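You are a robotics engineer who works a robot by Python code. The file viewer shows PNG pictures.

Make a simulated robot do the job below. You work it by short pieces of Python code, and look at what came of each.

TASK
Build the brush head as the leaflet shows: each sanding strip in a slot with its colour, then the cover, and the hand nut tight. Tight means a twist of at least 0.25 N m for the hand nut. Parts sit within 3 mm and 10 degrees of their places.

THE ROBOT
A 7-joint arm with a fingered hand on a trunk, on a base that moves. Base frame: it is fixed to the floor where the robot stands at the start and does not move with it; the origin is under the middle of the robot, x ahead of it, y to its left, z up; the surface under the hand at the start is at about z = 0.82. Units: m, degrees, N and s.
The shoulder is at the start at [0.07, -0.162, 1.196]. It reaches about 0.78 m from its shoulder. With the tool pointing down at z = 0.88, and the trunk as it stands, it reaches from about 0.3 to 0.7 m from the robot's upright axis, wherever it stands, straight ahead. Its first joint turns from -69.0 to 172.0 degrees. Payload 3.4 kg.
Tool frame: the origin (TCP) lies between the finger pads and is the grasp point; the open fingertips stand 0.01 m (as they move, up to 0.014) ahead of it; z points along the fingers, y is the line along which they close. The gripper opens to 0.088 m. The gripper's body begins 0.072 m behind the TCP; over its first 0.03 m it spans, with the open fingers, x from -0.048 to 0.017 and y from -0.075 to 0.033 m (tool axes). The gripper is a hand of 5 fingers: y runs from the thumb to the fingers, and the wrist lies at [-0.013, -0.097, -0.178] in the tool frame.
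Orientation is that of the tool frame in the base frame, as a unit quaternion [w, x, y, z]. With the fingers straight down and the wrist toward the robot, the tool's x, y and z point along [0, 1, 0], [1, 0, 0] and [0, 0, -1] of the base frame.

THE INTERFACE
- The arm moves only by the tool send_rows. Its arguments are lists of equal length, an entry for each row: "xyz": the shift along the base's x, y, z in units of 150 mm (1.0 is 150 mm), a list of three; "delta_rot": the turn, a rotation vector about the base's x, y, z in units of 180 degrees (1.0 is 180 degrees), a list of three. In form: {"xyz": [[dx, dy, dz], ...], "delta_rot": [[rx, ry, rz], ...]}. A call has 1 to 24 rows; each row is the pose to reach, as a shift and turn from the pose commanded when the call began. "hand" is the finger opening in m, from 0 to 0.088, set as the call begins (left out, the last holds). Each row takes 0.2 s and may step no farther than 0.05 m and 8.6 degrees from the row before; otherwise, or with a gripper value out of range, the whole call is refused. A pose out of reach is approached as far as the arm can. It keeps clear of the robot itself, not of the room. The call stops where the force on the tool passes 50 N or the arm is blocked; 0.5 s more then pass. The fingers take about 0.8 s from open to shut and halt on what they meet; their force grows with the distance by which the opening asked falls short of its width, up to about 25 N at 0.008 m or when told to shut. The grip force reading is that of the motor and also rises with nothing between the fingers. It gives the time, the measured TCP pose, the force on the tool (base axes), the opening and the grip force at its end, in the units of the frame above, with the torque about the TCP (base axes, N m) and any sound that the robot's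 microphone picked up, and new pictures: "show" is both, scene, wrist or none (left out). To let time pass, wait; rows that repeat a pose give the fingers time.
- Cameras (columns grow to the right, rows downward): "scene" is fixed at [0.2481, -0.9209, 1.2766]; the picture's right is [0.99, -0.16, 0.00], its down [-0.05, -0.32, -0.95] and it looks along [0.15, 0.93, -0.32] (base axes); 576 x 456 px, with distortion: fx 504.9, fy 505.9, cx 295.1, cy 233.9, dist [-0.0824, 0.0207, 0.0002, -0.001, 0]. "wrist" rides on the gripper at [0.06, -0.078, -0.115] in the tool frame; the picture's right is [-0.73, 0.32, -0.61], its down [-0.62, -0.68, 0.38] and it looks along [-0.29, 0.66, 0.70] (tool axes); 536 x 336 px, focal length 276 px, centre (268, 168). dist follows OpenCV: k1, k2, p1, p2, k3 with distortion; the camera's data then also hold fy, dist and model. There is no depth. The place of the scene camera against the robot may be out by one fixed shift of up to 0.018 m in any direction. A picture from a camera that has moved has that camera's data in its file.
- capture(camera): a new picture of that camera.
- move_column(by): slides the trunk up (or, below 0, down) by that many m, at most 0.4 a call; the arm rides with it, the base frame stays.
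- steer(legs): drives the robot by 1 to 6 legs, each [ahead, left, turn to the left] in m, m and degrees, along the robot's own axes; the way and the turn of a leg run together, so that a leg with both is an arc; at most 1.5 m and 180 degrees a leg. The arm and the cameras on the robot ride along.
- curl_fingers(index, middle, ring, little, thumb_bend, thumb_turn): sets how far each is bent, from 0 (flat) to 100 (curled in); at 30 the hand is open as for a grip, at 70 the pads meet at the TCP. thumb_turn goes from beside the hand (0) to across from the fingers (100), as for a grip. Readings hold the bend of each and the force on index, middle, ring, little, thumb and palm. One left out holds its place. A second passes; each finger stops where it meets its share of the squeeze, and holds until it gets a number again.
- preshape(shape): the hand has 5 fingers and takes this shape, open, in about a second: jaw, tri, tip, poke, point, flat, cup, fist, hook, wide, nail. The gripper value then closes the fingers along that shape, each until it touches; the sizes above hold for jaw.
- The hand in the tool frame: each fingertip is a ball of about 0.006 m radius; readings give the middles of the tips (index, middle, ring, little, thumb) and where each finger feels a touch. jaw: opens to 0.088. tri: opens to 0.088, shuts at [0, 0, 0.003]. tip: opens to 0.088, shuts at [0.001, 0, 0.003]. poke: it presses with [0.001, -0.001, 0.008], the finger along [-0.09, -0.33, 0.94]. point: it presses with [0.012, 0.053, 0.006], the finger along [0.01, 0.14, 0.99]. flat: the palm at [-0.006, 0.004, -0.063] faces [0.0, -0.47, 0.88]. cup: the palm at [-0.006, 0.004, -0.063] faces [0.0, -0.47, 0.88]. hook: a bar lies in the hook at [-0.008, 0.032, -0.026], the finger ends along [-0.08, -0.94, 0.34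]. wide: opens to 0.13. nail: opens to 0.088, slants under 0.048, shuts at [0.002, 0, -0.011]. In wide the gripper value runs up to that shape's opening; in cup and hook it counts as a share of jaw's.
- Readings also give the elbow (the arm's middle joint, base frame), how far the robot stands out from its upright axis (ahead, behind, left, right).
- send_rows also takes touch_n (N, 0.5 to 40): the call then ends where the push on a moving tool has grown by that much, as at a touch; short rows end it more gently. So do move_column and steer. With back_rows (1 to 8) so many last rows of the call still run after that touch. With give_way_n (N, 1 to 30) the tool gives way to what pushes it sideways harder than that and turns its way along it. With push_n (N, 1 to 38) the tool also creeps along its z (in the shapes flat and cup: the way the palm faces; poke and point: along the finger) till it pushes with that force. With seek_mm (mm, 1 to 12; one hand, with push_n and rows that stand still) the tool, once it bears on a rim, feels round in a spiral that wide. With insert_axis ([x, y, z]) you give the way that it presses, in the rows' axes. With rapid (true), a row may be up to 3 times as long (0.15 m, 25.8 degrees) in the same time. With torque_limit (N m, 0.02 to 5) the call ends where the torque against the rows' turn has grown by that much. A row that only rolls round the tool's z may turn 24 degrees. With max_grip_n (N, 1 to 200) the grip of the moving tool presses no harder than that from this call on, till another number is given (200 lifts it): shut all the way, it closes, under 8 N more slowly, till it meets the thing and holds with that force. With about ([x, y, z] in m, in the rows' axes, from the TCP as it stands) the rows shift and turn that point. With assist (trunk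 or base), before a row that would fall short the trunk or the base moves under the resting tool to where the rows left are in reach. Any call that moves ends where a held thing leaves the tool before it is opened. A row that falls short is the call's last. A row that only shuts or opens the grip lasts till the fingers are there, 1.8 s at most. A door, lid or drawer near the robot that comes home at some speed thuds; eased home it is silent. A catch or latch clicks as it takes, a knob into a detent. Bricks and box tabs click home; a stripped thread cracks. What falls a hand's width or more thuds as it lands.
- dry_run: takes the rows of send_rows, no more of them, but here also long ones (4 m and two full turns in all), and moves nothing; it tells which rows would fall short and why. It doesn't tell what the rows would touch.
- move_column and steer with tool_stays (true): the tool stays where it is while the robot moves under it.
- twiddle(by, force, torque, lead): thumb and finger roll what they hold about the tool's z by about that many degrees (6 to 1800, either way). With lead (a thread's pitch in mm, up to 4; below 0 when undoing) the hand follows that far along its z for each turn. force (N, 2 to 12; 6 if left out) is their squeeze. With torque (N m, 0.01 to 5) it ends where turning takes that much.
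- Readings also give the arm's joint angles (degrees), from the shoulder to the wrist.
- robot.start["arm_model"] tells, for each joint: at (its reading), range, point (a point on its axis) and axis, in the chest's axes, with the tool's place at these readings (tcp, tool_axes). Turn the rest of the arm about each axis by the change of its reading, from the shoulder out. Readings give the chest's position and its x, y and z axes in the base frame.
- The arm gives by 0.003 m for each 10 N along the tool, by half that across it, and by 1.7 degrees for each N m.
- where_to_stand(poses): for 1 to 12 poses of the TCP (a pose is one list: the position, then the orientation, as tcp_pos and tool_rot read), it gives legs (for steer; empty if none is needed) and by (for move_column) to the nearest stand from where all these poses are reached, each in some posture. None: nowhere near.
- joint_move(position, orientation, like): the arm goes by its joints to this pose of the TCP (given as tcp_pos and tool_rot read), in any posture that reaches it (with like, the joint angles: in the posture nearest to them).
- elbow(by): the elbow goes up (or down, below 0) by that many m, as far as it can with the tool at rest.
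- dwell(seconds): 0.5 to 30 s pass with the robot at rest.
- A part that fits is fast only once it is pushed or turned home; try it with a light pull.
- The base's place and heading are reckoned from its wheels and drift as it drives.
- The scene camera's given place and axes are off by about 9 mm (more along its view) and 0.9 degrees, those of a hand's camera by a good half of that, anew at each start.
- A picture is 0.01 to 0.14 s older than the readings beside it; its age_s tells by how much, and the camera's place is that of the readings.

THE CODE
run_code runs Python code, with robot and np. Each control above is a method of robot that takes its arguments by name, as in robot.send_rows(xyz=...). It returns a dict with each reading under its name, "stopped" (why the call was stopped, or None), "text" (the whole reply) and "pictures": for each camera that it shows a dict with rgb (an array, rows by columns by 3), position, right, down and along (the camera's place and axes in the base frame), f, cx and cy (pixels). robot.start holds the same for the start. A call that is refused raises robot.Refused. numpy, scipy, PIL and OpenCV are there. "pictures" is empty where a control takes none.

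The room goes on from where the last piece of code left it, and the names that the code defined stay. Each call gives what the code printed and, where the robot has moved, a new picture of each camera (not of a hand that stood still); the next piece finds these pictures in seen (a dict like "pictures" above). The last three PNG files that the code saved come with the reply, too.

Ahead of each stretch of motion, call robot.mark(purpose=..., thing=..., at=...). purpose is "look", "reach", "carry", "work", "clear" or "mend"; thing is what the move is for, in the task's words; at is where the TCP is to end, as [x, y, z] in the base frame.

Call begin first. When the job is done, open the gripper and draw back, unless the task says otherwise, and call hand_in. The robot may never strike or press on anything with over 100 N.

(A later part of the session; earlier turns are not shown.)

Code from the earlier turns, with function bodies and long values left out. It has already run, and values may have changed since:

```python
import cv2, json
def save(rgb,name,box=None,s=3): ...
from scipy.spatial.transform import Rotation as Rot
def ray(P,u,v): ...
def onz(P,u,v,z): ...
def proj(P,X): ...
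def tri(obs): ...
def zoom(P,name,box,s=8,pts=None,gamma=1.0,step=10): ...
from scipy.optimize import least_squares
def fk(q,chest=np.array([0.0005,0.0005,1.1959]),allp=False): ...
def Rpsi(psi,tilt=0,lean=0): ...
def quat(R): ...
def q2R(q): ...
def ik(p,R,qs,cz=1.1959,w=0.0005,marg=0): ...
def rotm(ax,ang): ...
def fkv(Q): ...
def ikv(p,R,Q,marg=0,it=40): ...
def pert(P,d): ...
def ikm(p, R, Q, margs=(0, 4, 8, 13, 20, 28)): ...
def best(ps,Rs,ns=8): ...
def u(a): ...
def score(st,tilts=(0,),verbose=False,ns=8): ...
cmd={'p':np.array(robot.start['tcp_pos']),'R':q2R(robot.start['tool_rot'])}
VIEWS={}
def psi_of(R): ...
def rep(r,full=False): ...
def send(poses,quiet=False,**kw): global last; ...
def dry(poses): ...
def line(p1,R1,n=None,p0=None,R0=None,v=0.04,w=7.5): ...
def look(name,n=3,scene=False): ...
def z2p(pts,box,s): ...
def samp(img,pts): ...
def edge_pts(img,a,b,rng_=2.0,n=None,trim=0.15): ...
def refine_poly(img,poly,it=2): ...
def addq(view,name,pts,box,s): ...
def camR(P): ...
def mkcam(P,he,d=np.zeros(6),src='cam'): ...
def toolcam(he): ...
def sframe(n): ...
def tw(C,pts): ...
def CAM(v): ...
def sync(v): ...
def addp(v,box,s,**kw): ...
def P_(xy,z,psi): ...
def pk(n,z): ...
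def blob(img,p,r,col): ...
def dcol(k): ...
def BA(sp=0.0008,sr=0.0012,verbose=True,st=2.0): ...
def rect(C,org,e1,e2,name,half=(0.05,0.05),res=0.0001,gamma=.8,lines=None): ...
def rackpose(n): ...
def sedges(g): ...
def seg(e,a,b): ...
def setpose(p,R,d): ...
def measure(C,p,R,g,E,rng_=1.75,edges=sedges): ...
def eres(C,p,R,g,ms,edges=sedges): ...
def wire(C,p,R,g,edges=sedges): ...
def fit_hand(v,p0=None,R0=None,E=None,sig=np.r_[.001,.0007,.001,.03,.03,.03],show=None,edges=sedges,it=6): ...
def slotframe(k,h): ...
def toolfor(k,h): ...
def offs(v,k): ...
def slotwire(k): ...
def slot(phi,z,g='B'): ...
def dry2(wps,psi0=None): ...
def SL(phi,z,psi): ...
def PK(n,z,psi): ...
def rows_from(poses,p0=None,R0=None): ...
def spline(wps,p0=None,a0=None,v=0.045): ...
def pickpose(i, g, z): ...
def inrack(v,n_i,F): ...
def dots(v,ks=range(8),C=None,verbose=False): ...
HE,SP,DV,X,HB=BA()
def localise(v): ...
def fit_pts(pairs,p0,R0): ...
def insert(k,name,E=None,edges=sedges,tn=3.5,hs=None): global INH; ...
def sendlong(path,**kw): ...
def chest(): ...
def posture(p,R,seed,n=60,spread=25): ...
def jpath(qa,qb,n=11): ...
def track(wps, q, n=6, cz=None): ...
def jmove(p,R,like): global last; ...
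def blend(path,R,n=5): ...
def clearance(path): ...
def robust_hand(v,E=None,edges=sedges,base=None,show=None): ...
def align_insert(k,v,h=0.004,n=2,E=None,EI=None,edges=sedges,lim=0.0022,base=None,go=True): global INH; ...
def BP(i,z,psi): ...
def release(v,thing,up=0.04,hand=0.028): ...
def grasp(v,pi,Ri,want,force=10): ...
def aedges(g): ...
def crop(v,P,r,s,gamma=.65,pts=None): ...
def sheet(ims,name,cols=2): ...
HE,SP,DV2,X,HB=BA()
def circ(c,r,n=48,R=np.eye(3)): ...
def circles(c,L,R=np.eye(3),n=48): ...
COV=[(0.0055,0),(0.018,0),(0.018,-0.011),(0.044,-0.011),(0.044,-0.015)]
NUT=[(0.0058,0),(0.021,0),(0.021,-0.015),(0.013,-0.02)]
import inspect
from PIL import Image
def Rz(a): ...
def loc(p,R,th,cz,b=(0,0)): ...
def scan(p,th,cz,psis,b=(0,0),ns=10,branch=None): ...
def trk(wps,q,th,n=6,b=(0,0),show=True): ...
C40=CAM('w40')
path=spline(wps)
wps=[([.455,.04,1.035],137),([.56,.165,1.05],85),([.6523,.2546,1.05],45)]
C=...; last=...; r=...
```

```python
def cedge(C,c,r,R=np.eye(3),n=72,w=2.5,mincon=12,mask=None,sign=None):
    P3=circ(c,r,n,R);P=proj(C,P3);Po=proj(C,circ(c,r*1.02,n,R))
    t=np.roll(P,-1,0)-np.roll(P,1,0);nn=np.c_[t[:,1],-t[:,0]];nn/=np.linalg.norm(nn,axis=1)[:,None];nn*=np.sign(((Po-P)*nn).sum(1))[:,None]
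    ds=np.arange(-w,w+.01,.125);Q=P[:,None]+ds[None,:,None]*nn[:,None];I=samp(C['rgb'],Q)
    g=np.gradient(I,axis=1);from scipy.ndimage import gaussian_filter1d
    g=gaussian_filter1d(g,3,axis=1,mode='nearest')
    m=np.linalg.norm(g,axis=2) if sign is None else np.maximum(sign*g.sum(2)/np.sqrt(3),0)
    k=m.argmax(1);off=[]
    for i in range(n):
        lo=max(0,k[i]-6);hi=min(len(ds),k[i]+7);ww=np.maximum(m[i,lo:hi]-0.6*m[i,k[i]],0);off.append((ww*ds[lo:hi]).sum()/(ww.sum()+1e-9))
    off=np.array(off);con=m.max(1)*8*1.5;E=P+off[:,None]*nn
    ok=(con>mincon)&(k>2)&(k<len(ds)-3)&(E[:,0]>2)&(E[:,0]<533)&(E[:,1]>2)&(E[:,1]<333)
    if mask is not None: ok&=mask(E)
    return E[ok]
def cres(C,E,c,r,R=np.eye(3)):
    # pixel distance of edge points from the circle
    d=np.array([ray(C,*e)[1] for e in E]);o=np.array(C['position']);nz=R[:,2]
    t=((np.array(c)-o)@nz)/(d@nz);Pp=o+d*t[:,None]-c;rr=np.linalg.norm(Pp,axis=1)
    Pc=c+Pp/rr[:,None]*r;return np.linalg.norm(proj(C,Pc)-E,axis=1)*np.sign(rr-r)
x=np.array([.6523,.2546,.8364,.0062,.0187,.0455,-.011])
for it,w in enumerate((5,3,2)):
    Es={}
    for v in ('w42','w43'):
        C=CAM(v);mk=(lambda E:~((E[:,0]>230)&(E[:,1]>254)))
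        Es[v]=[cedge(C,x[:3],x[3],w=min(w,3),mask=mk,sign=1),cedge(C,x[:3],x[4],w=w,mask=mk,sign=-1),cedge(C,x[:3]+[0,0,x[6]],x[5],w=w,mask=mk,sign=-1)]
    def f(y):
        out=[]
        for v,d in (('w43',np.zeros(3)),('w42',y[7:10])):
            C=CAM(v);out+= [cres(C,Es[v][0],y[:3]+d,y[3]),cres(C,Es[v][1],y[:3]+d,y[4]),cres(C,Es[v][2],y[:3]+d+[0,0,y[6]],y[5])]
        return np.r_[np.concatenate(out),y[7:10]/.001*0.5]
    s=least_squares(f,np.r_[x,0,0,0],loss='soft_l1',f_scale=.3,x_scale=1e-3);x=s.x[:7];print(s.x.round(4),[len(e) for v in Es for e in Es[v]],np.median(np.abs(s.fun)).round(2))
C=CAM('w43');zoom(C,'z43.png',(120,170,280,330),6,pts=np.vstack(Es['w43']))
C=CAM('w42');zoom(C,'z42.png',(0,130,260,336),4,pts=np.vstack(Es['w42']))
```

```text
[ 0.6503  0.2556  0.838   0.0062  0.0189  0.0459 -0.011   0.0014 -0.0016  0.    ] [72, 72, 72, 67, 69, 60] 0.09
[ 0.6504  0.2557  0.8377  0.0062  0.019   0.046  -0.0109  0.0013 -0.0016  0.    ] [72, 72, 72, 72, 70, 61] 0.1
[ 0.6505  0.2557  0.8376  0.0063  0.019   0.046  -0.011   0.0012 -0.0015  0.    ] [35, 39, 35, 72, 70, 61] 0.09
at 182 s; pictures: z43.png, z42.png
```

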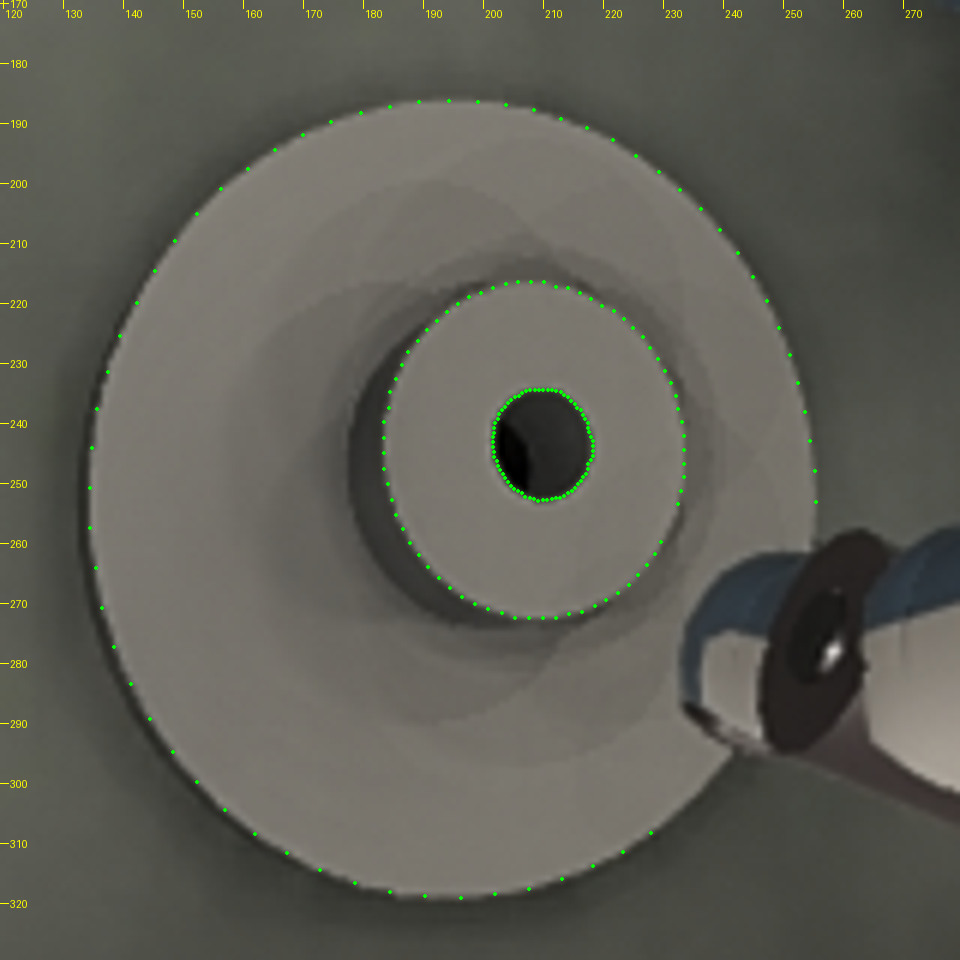

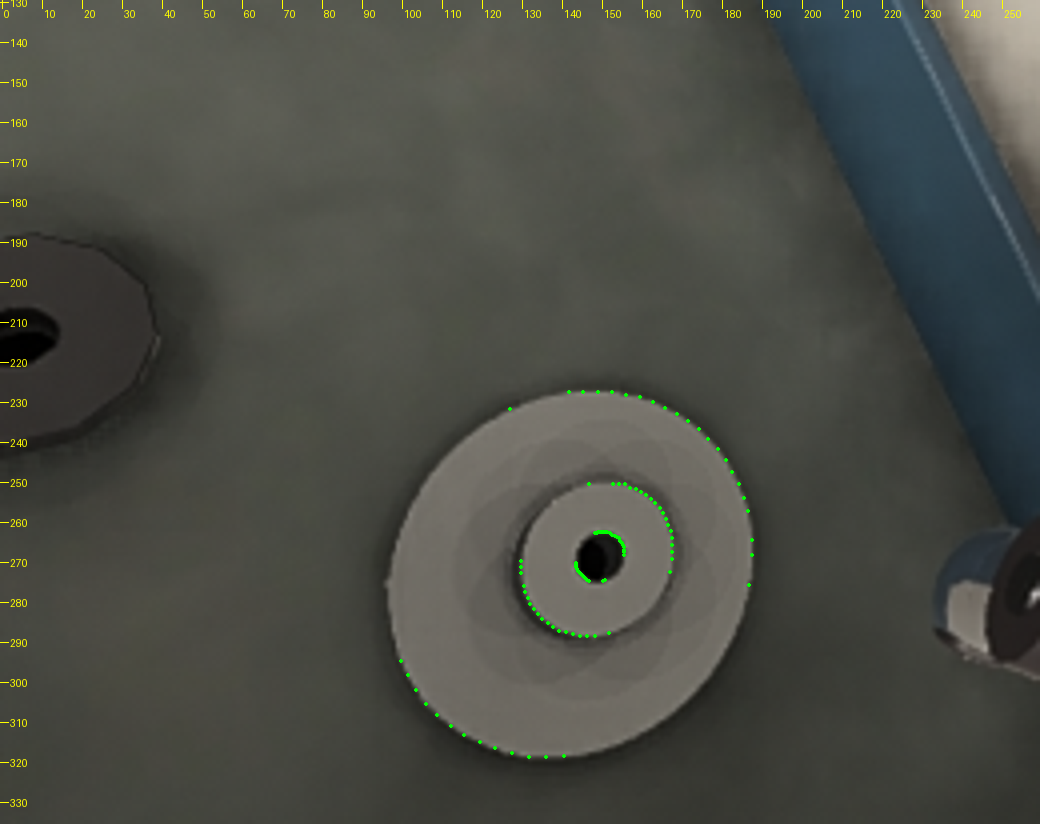

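```python
CV=dict(rh=.00625,rb=.019,rd=.046,hb=.011)
cov=x[:3].copy()
sync('w43')
robot.mark(purpose='reach',thing='cover',at=[cov[0],cov[1],0.836])
R=Rpsi(45);p0=cmd['p'].copy()
tgt=np.r_[cov[:2],0.846]
r=send([(p0+(tgt-p0)*s,R) for s in (.35,.75,1.0)])
look('w44')
def fitcov(C,c0,R0=np.eye(3),mask=None,tilt=False,ws=(6,3,2.5),verbose=True):
    c=np.array(c0,float);R=R0
    for w in ws:
        E=[cedge(C,c,CV['rh'],R,w=min(w,4),mask=mask,sign=1),cedge(C,c,CV['rb'],R,w=w,mask=mask,sign=-1),cedge(C,c-R[:,2]*CV['hb'],CV['rd'],R,n=120,w=w,mask=mask)]
        def un(y): return c+y[:3],(Rot.from_rotvec(R@np.r_[y[3:5],0]).as_matrix()@R if tilt else R)
        def f(y):
            cc,RR=un(y);o=[cres(C,e,cc-RR[:,2]*dz,rr,RR) for e,rr,dz in zip(E,(CV['rh'],CV['rb'],CV['rd']),(0,0,CV['hb'])) if len(e)]
            return np.r_[np.concatenate(o),y[3:5]*1e-1]
        s=least_squares(f,np.zeros(5),loss='cauchy',f_scale=.4,x_scale=[1e-3]*3+[.02]*2);c,R=un(s.x)
    if verbose: print('cover',c.round(4),'normal',R[:,2].round(3),[len(e) for e in E],'med',np.median(np.abs(s.fun)).round(2))
    return c,R,E
C=CAM('w44');c44,_,E=fitcov(C,cov)
print('in tool',(C['tR'].T@(c44-C['tp'])).round(4))
zoom(C,'z44.png',(120,90,370,330),4,pts=proj(C,circles(c44,[(.00625,0),(.019,0),(.046,-.011)])))
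```

```text
actual-cmd mm [-1.1  0.4  1.4] deg [-0.03 -0.07  0.08]
t 184.2 stop None p [0.65, 0.2559, 0.8466] psi 44.7 z [-0.003 -0.007 -1.   ] F [0.4, 0.2, 0.4] T [0.01, -0.02, 0.02] w 0.0534 g 0.1 ff [0.0, 0.1, 0.1, 0.1, 0.1, 0.0] q [67.8, 37.4, -115.3, 44.7, 81.0, -15.6, 33.2]
cover [0.6517 0.2561 0.8372] normal [0. 0. 1.] [72, 71, 96] med 0.15
in tool [-0.0004  0.0019  0.0092]
at 184 s; pictures: scene, wrist, z44.png
```

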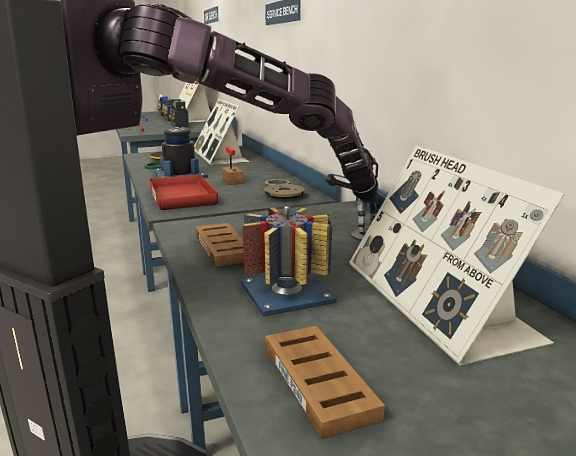

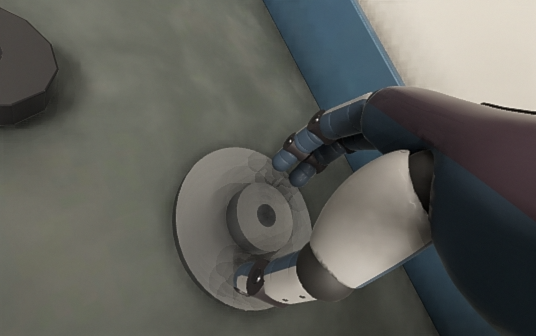

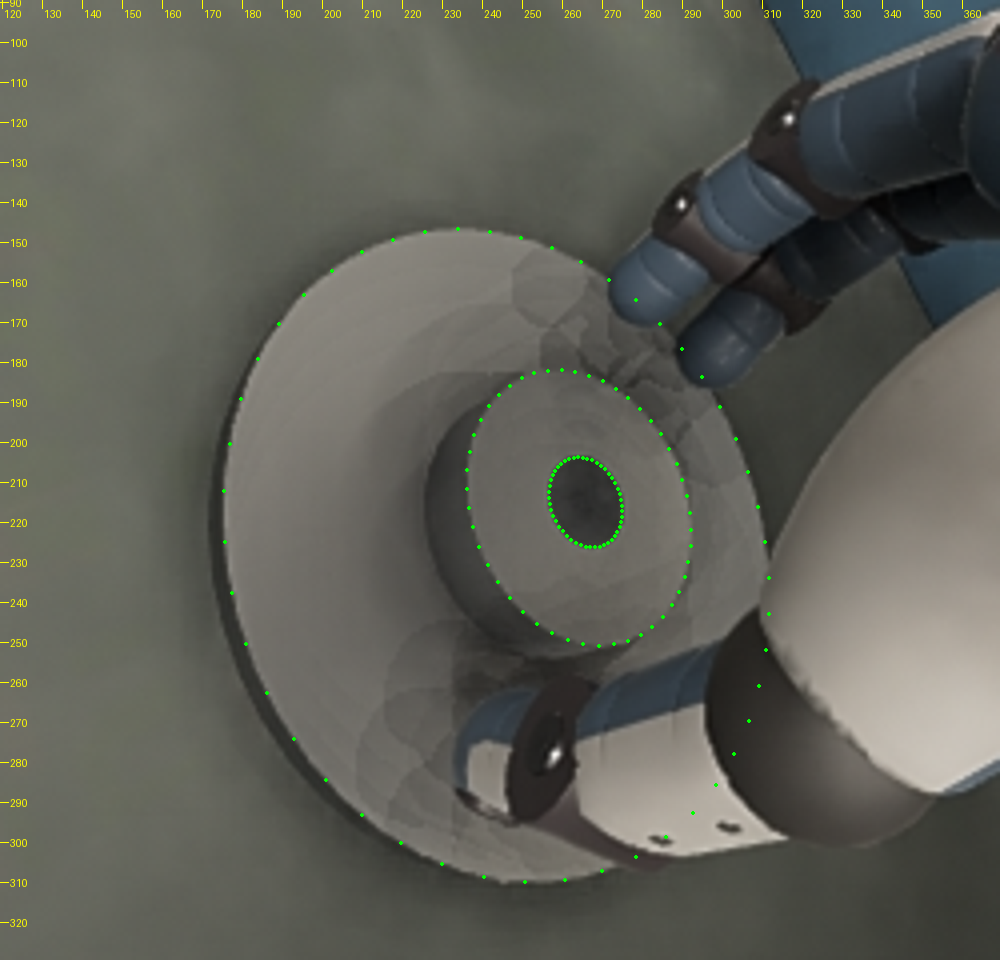

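```python
sync('w44')
tgt=np.r_[c44[:2],cmd['p'][2]-0.0105];p0=cmd['p'].copy()
robot.mark(purpose='reach',thing='cover',at=tgt.tolist())
r=send([(np.r_[tgt[:2],p0[2]-0.006],R),(tgt,R)],touch_n=2.0)
r=send([(cmd['p'],cmd['R'])],hand=0.0,max_grip_n=10)
print(r['text'])
look('w45');C=CAM('w45');c45,R45,E=fitcov(C,c44,tilt=True)
print('in tool',(C['tR'].T@(c45-C['tp'])).round(4),(C['tR'].T@R45[:,2]).round(3))
zoom(C,'z45.png',(150,100,370,330),4,pts=proj(C,circles(c45,[(.00625,0),(.019,0),(.046,-.011)],R45)))
```

```text
actual-cmd mm [-0.4 -0.6  0.3] deg [-0.34  0.22 -0.25]
t 185.0 stop None p [0.651, 0.2554, 0.8361] psi 45.1 z [-0.002  0.001 -1.   ] F [0.4, -0.5, 0.6] T [0.02, -0.02, 0.0] w 0.0534 g 0.0 ff [0.1, 0.0, 0.0, 0.0, 0.0, 0.0] q [64.8, 35.7, -112.0, 39.8, 87.8, -14.7, 23.6]
t 187.0 stop None p [0.6515, 0.2559, 0.8356] psi 45.1 z [-0.002  0.001 -1.   ] F [-0.2, -0.2, -1.0] T [0.0, -0.01, -0.02] w 0.0315 g 8.3 ff [3.3, 3.3, 0.0, 0.0, 6.5, 0.0] q [64.6, 35.4, -111.5, 39.2, 88.7, -14.9, 22.3]
time_s: 187.0
tcp_pos: [0.6515, 0.2559, 0.8356]
tool_rot: [-0.001, 0.382, 0.924, 0.0]
contact_force: [-0.2, -0.2, -1.0]
mean force: [-0.06, 0.01, 0.15]
wrist_torque: [0.0, -0.01, -0.02]
gripper_width: 0.0315
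grip_force: 8.3
shape: tri
bend: [56.0, 57.0, 99.0, 100.0, 55.0, 100.0]
finger forces: [3.3, 3.3, 0.0, 0.0, 6.5, 0.0]
fingertips: [[0.0064, 0.0206, 0.0038], [-0.0079, 0.02, 0.0038], [-0.0214, -0.0063, -0.0514], [-0.0298, -0.0077, -0.056], [0.0001, -0.0217, 0.0024]]
touch: [[0.0052, 0.0186, 0.0025], [-0.0073, 0.0163, 0.0027], -, -, [-0.0015, -0.0178, 0.0012]]
joint angles: [64.6, 35.4, -111.5, 39.2, 88.7, -14.9, 22.3]
elbow: [0.4432, 0.029, 1.1725]
joints allow a turn about the tool's z of: [0.0, 0.0]
trunk travel left (down, up): [-0.78, 0.16]
robot x, y, heading: [-0.0011, -0.003, 50.3]
stands out: [0.666, 0.261, 0.261, 0.403]
chest position: [0.0029, 0.0001, 1.2968]
chest axes: [[0.6419, 0.7668, -0.0012], [-0.7668, 0.6419, 0.002], [0.0022, -0.0004, 1.0]]
cover [0.6526 0.2552 0.8372] normal [0.001 0.    1.   ] [72, 49, 94] med 0.14
in tool [ 0.0001 -0.0005 -0.0014] [-0.001  0.003 -1.   ]
at 187 s; pictures: scene, wrist, z45.png
```

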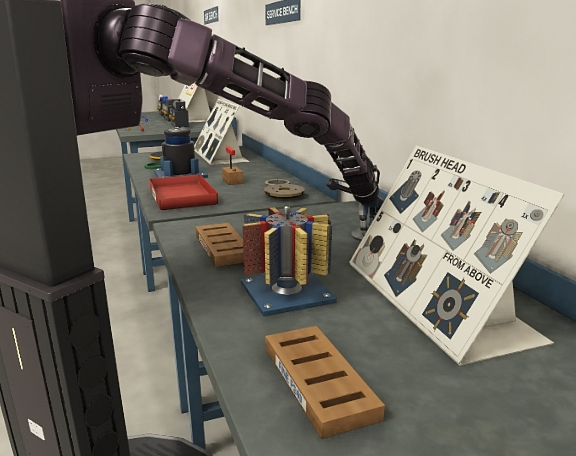

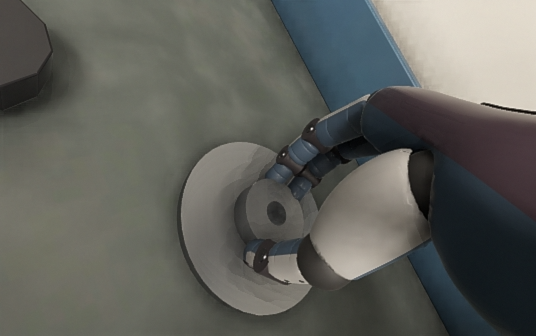

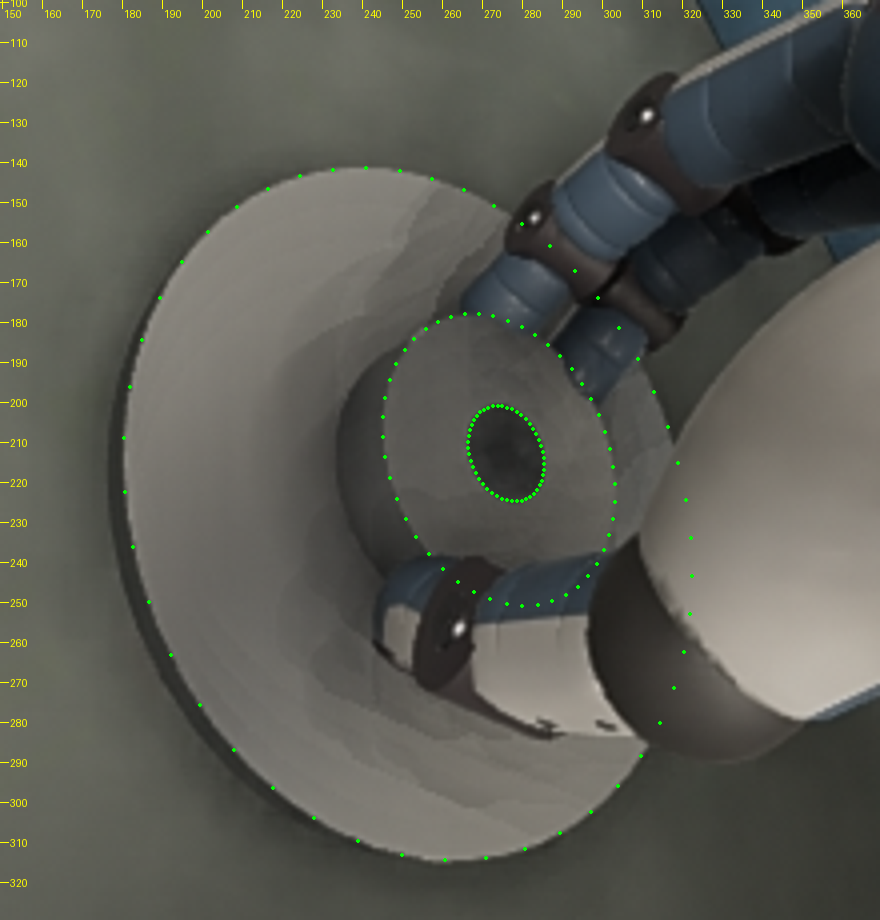

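```python
HUBC=np.array(HB[:3]);print(HB)
robot.mark(purpose='carry',thing='cover',at=[HB[0],HB[1],HB[2]+0.014])
p0=cmd['p'].copy()
r=send([(p0+[0,0,dz],R) for dz in (.005,.014,.028)])
print(r['text'])
look('w46');C=CAM('w46');ct=np.array([.0001,-.0005,-.0014]);c46,R46,E=fitcov(C,C['tp']+C['tR']@ct,tilt=True)
print('in tool',(C['tR'].T@(c46-C['tp'])).round(4),(C['tR'].T@R46[:,2]).round(3))
zoom(C,'z46.png',(150,100,370,330),4,pts=proj(C,circles(c46,[(.00625,0),(.019,0),(.046,-.011)],R46)))
```

```text
[ 0.3916 -0.0461  0.977   0.218   0.0226  0.026 ]
t 188.1 stop None p [0.6536, 0.2556, 0.8625] psi 45.1 z [ 0.  0. -1.] F [0.1, 0.3, -1.3] T [-0.02, 0.0, 0.0] w 0.0291 g 9.9 ff [4.3, 5.3, 0.0, 0.1, 8.9, 0.1] q [72.0, 39.3, -119.5, 49.2, 78.8, -15.4, 37.8]
time_s: 188.1
tcp_pos: [0.6536, 0.2556, 0.8625]
tool_rot: [0.0, 0.382, 0.924, 0.0]
contact_force: [0.1, 0.3, -1.3]
wrist_torque: [-0.02, 0.0, 0.0]
gripper_width: 0.0291
grip_force: 9.9
shape: tri
bend: [57.0, 57.0, 100.0, 100.0, 56.0, 100.0]
finger forces: [4.3, 5.3, 0.0, 0.1, 8.9, 0.1]
fingertips: [[0.0072, 0.0195, 0.0034], [-0.0079, 0.02, 0.0038], [-0.0208, -0.0041, -0.0547], [-0.0311, -0.0048, -0.0595], [0.0006, -0.0213, 0.0032]]
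touch: [[0.0051, 0.0165, 0.0028], [-0.0073, 0.0158, 0.003], -, -, [-0.0011, -0.0177, 0.0034]]
joint angles: [72.0, 39.3, -119.5, 49.2, 78.8, -15.4, 37.8]
elbow: [0.4574, 0.0185, 1.2031]
joints allow a turn about the tool's z of: [0.0, 0.0]
trunk travel left (down, up): [-0.78, 0.16]
robot x, y, heading: [-0.0011, -0.003, 50.3]
stands out: [0.666, 0.261, 0.261, 0.415]
chest position: [0.003, 0.0002, 1.2946]
chest axes: [[0.6419, 0.7668, -0.0012], [-0.7668, 0.6419, 0.0021], [0.0024, -0.0004, 1.0]]
cover [0.6544 0.2539 0.8631] normal [-0.018  0.017  1.   ] [72, 45, 96] med 0.14
in tool [-0.0002 -0.0006 -0.001 ] [ 0.024  0.003 -1.   ]
at 188 s; pictures: scene, wrist, z46.png
```

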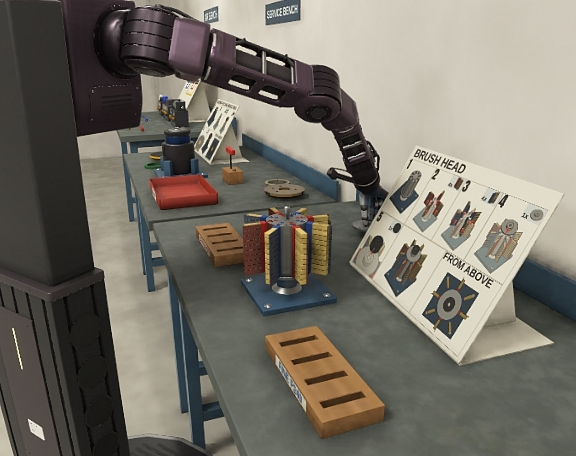

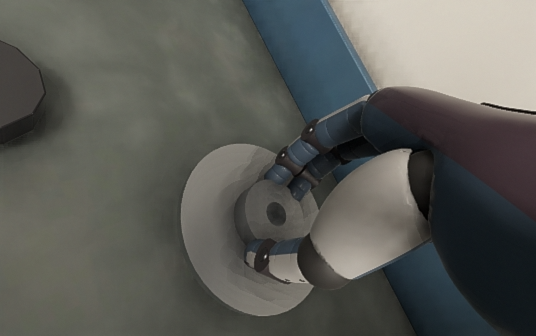

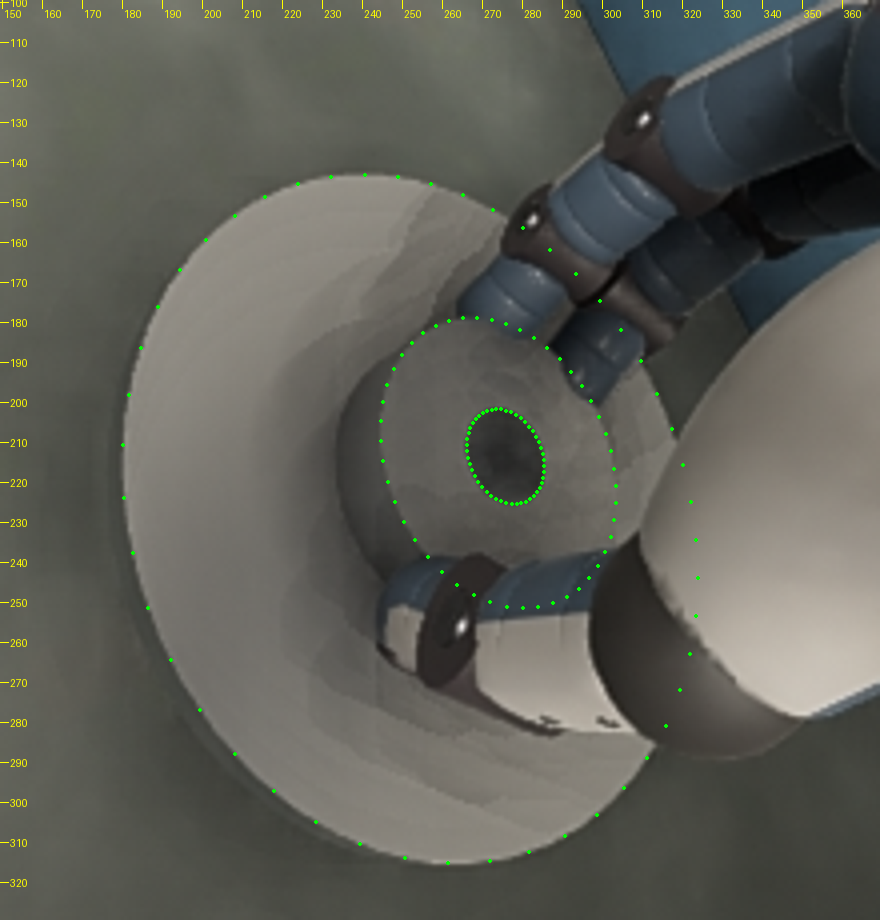

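```python
wps=[([.625,.247,.915],48),([.555,.205,.985],62),([.46,.08,1.035],92),([HB[0],HB[1],1.028],118)]
path=spline(wps);print(len(path));dry(path)
trk([(cmd['p'],45,1.295,50)]+[(p,a,1.295,50) for p,a in wps]+[([HB[0],HB[1],.99],118,1.295,50)],last['joint angles'],50)
```

```text
12
every row is in reach
fingertips at the last pose, as now bent (base frame): [[0.377, -0.031, 1.024], [0.39, -0.024, 1.024], [0.413, -0.039, 1.082], [0.422, -0.036, 1.086], [0.403, -0.065, 1.024]]
[0.625 0.247 0.915] 48 1.295 margin 10.0 [  80.   49. -119.   71.   60.  -23.   53.] elbow [ 0.47 -0.02  1.24] wrist [0.57 0.17 1.09]
[0.555 0.205 0.985] 62 1.295 margin 10.0 [  94.   66. -122.  100.   58.  -30.   44.] elbow [ 0.47 -0.11  1.29] wrist [0.52 0.11 1.16]
[0.46  0.08  1.035] 92 1.295 margin 10.0 [ 109.   98. -125.  124.   91.  -42.  -20.] elbow [ 0.4  -0.26  1.27] wrist [ 0.48 -0.02  1.21]
[ 0.392 -0.046  1.028] 118 1.295 margin 10.0 [ 105.  123. -118.  128.  108.  -67.  -69.] elbow [ 0.29 -0.33  1.24] wrist [ 0.45 -0.13  1.21]
[ 0.392 -0.046  0.99 ] 118 1.295 margin 10.0 [ 106.  121. -127.  125.  106.  -61.  -73.] elbow [ 0.3  -0.33  1.24] wrist [ 0.45 -0.13  1.17]
at 188 s; pictures: scene, wrist
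```

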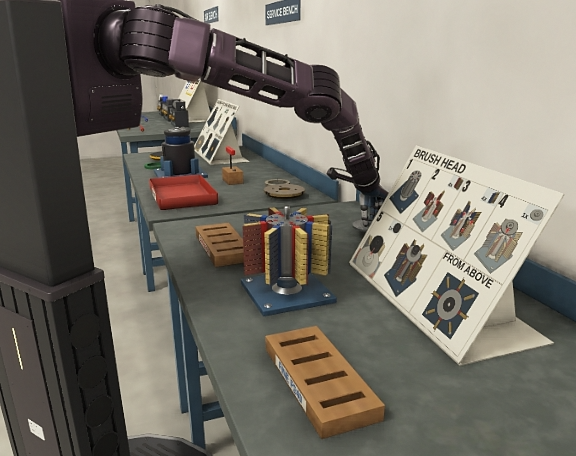

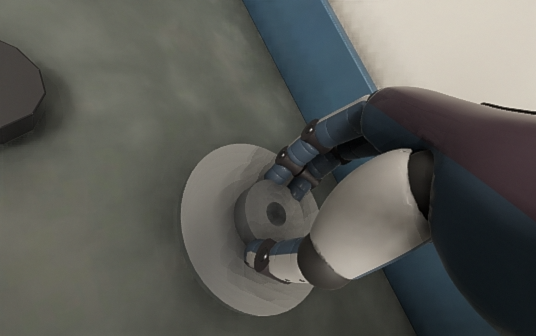

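```python
wps=[([.625,.247,.915],48),([.555,.205,.99],62),([.46,.08,1.04],92),([HB[0],HB[1],1.03],118)]
robot.mark(purpose='carry',thing='cover',at=[HB[0],HB[1],HB[2]+0.014])
r=send(spline(wps,v=0.038))
look('w47',scene=True);C=CAM('w47');ct=np.array([-.0002,-.0006,-.001]);c47,R47,E=fitcov(C,C['tp']+C['tR']@ct,C['tR']@np.diag([1,-1,-1]),tilt=True)
print('in tool',(C['tR'].T@(c47-C['tp'])).round(4),(C['tR'].T@R47[:,2]).round(3))
zoom(C,'z47.png',(60,60,370,336),3,pts=proj(C,np.r_[circles(c47,[(.00625,0),(.019,0),(.046,-.011)],R47),circ(HUBC,.04)]))
zoom(VIEWS['w47s'],'z47s.png',(230,150,350,270),8)
```

```text
t 192.0 stop None p [0.3926, -0.0441, 1.0285] psi 117.8 z [-0.004  0.001 -1.   ] F [0.5, 0.5, -1.1] T [-0.03, -0.02, 0.01] w 0.0295 g 9.7 ff [3.7, 5.4, 0.0, 0.1, 8.7, 0.0] q [101.0, 121.3, -116.5, 128.5, 109.7, -63.5, -69.1]
cover [ 0.3927 -0.0461  1.0291] normal [ 0.013 -0.006  1.   ] [72, 32, 88] med 0.16
in tool [-0.0009 -0.001  -0.0009] [-0.006 -0.007 -1.   ]
at 192 s; pictures: scene, wrist, z47.png, z47s.png
```

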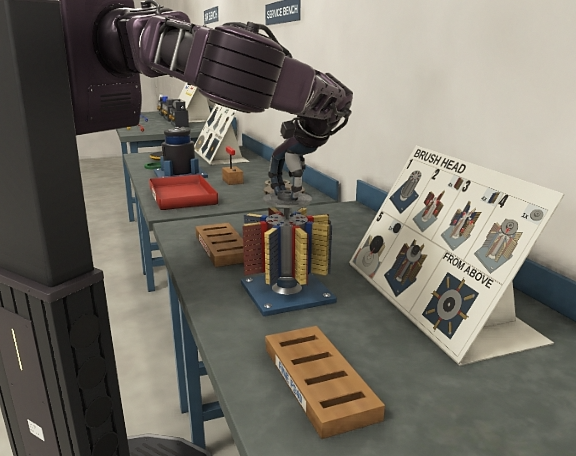

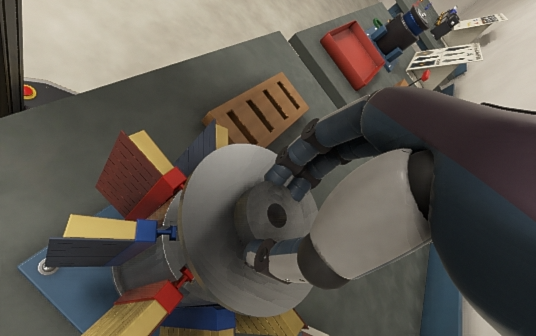

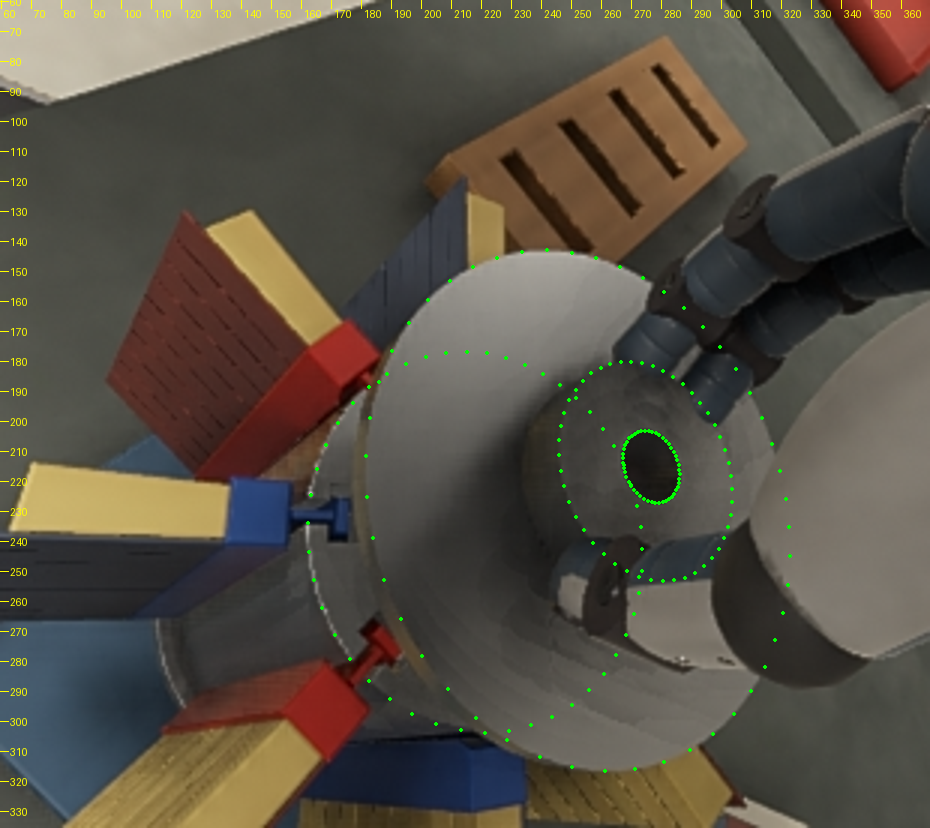

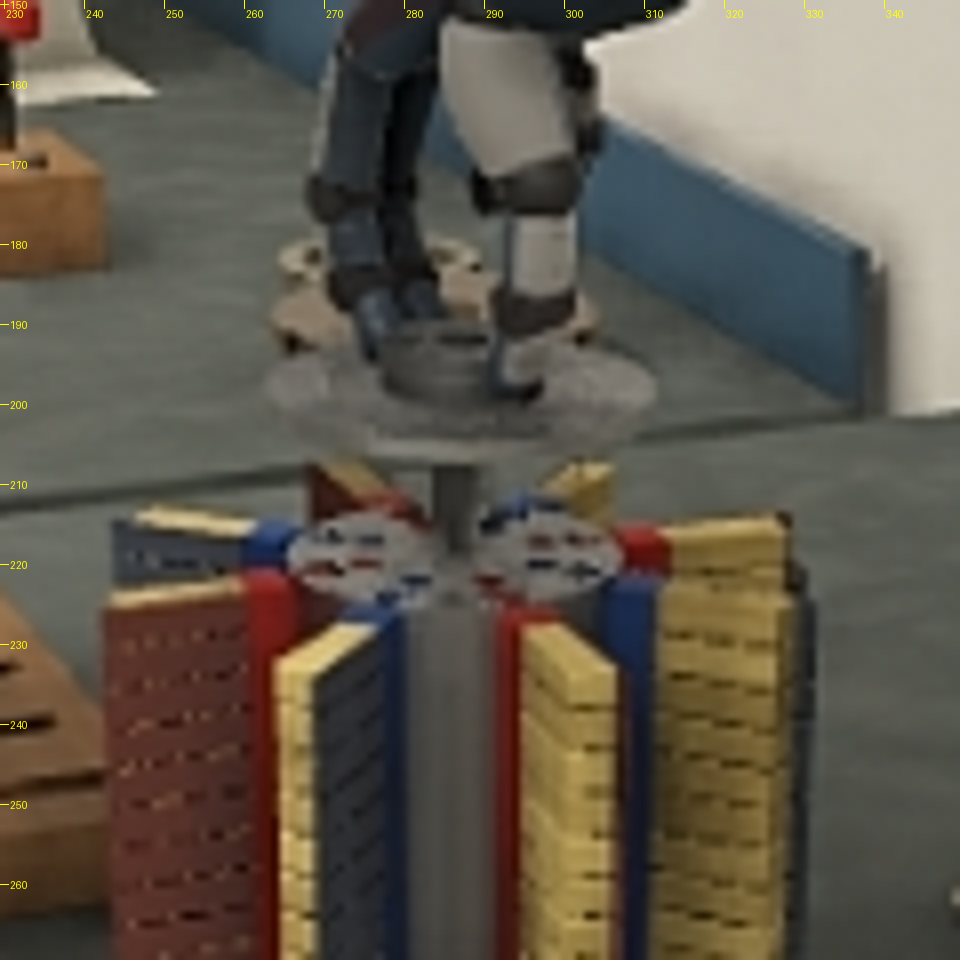

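```python
def rimg(C,z,half=.095,res=.0002):
    a=np.arange(-half,half,res);b=np.arange(half,-half,-res);A,B=np.meshgrid(a,b)
    P=np.c_[HB[0]+A.ravel(),HB[1]+B.ravel(),np.full(A.size,z)]
    uv=proj(C,P).astype(np.float32).reshape(A.shape+(2,))
    return cv2.remap(C['rgb'],uv[...,0],uv[...,1],cv2.INTER_CUBIC)
a=rimg(CAM('w41'),.9765);b=rimg(CAM('w47'),.9765)
Image.fromarray(np.hstack([a,b])).save('r1.png')
Image.fromarray(((a.astype(float)+b)/2).astype(np.uint8)).save('r2.png')
```

```text
at 192 s; pictures: r1.png, r2.png
```

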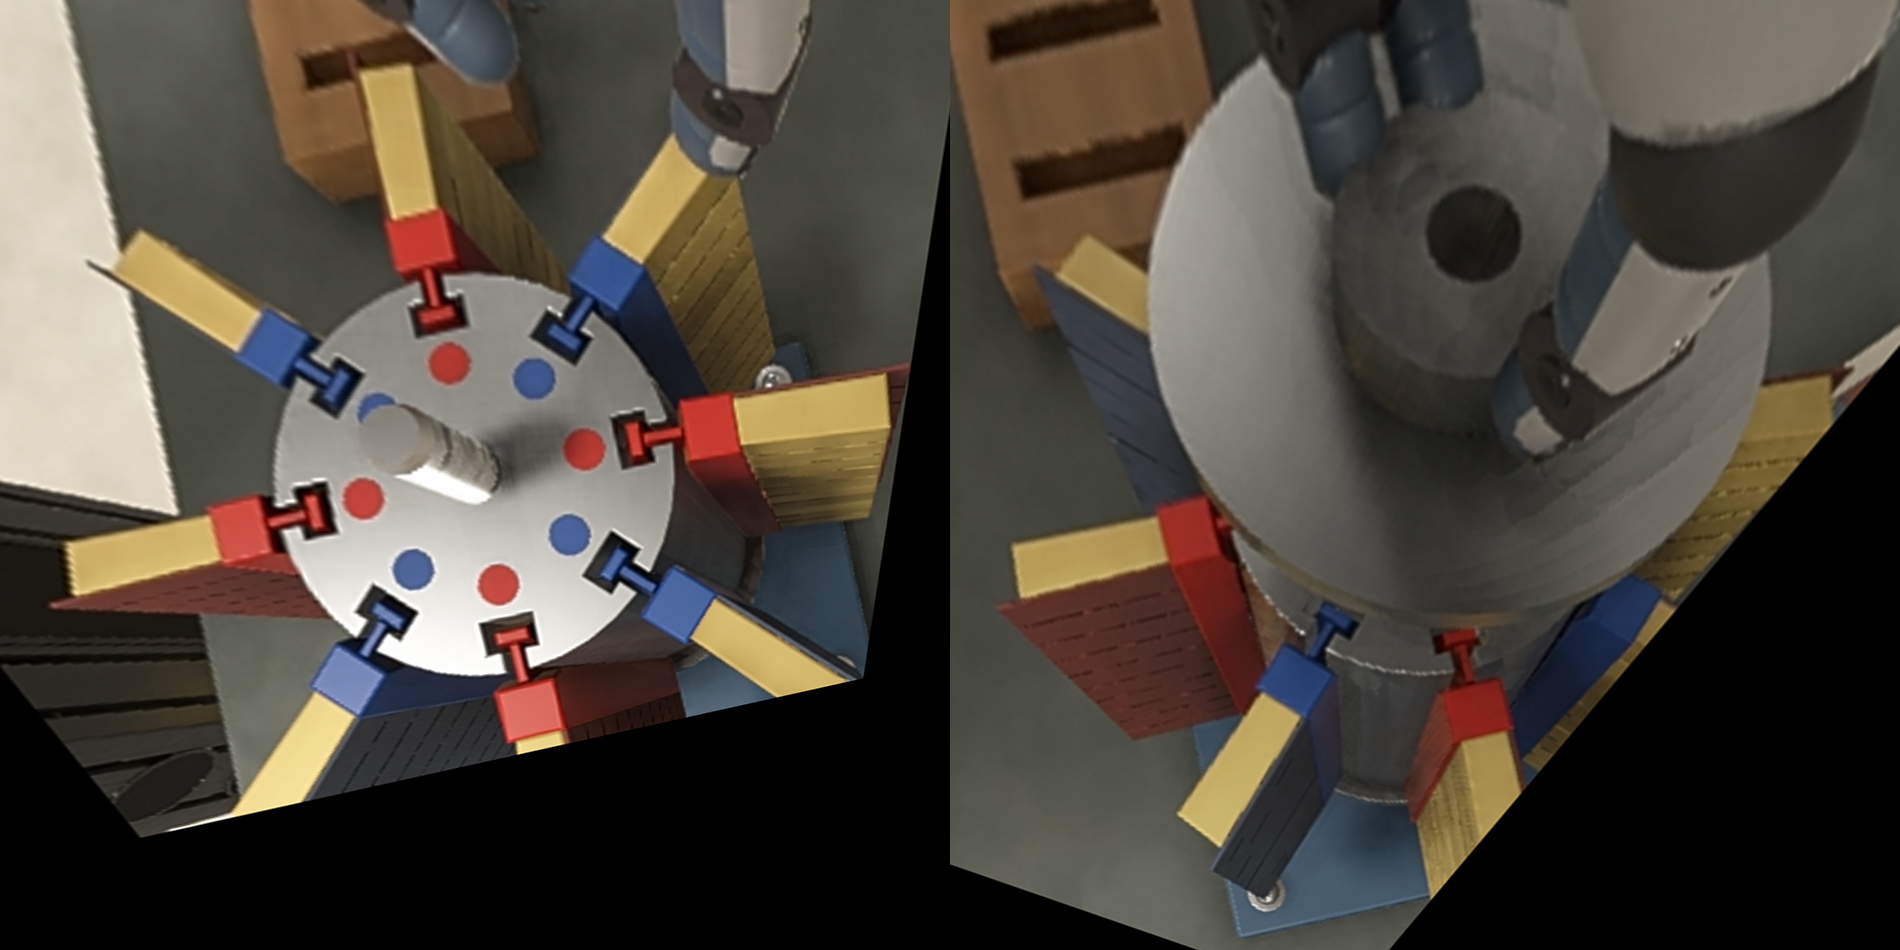

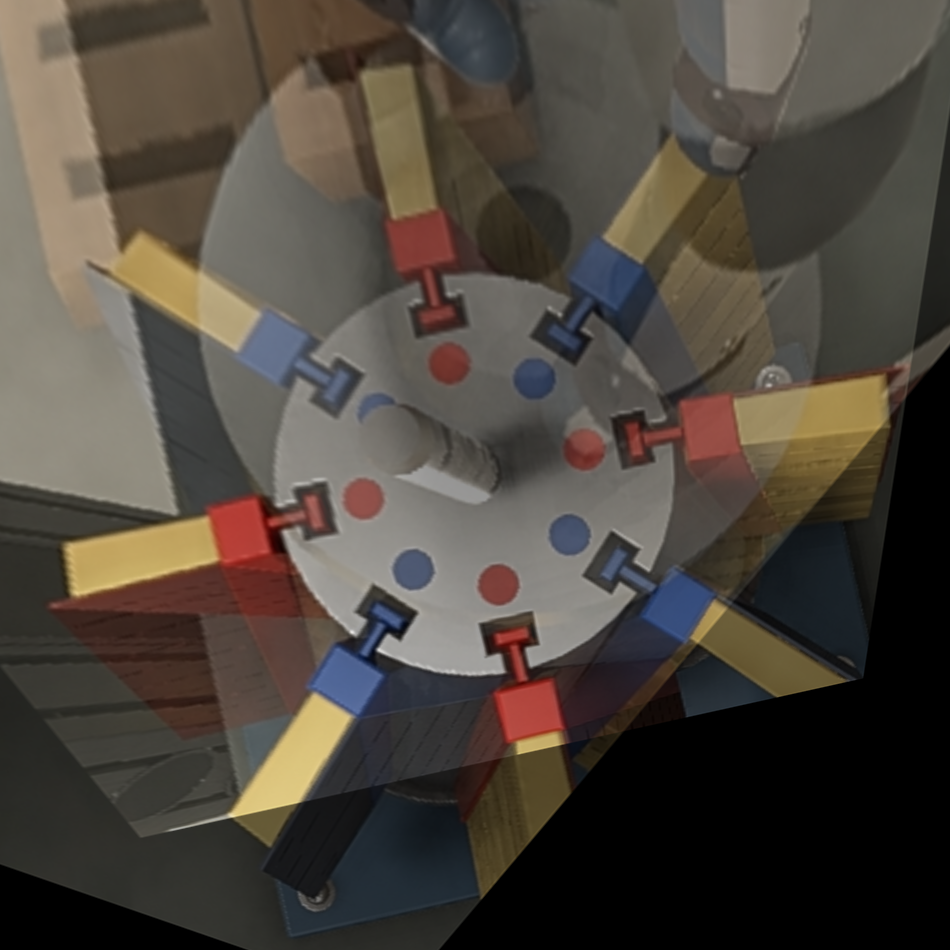

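```python
DV['w47']=np.array([.0006,.0003,0,0,0,0]);C=CAM('w47')
ct=np.array([-.0009,-.001,-.0009]);nt=np.array([-.006,-.007,-1.]);bot=C['tp']+C['tR']@(ct-nt*0.015);print(bot)
sync('w47')
d=np.r_[HUBC[:2]-bot[:2],0];print(d*1000)
p0=cmd['p'].copy();R=Rpsi(118)
robot.mark(purpose='carry',thing='cover',at=(p0+d+[0,0,-.037]).tolist())
r=send([(p0+d+[0,0,-dz],R) for dz in (.004,.008,.011,.014,.018,.023,.028,.033,.036,.038,.040,.042)],touch_n=3.0)
print(r['text'])
look('w48',scene=True);C=CAM('w48');c48,R48,E=fitcov(C,C['tp']+C['tR']@ct,C['tR']@np.diag([1,-1,-1]),tilt=True)
print('in tool',(C['tR'].T@(c48-C['tp'])).round(4),(C['tR'].T@R48[:,2]).round(3))
zoom(C,'z48.png',(60,60,370,336),3)
zoom(VIEWS['w48s'],'z48s.png',(230,160,350,280),8)
```

```text
[ 0.3931 -0.0457  1.0142]
actual-cmd mm [ 0.5  0.8 -1.7] deg [ 0.13  0.23 -0.2 ]
[-1.547  -0.4495  0.    ]
t 193.6 stop stopped in row 5: the force on the tool changed by as much as was asked; the commanded pose now lies on the row's line, as far along as the tool got p [0.3914, -0.0481, 1.0175] psi 118.2 z [ 0.005  0.003 -1.   ] F [-0.2, 0.6, 0.5] T [0.01, 0.03, -0.04] w 0.0294 g 9.6 ff [3.0, 5.5, 0.0, 0.0, 8.5, 0.1] q [101.4, 121.6, -118.7, 128.0, 108.6, -62.4, -70.8]
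time_s: 193.6
tcp_pos: [0.3914, -0.0481, 1.0175]
tool_rot: [0.003, -0.244, 0.97, 0.001]
contact_force: [-0.2, 0.6, 0.5]
wrist_torque: [0.01, 0.03, -0.04]
gripper_width: 0.0294
grip_force: 9.6
shape: tri
bend: [58.0, 58.0, 100.0, 100.0, 56.0, 100.0]
finger forces: [3.0, 5.5, 0.0, 0.0, 8.5, 0.1]
fingertips: [[0.0077, 0.0202, 0.0037], [-0.0079, 0.02, 0.0038], [-0.0208, -0.0041, -0.0547], [-0.0311, -0.0048, -0.0595], [0.0006, -0.0213, 0.0032]]
touch: [[0.0063, 0.016, 0.0031], [-0.0068, 0.0158, 0.003], -, -, [-0.0011, -0.0175, 0.0027]]
joint angles: [101.4, 121.6, -118.7, 128.0, 108.6, -62.4, -70.8]
elbow: [0.2957, -0.3305, 1.25]
joints allow a turn about the tool's z of: [50.0, -60.0]
trunk travel left (down, up): [-0.782, 0.158]
robot x, y, heading: [-0.0011, -0.003, 50.3]
stands out: [0.27, 0.261, 0.261, 0.507]
chest position: [0.0016, -0.0035, 1.2953]
chest axes: [[0.6419, 0.7668, 0.0007], [-0.7668, 0.6419, 0.0024], [0.0014, -0.0021, 1.0]]
stopped in row 5: the force on the tool changed by as much as was asked; the commanded pose now lies on the row's line, as far along as the tool got
cover [ 0.3924 -0.047   1.0188] normal [ 0.004 -0.014  1.   ] [72, 40, 83] med 0.15
in tool [-0.0008 -0.001  -0.0013] [-0.002 -0.013 -1.   ]
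at 194 s; pictures: scene, wrist, z48.png, z48s.png
```

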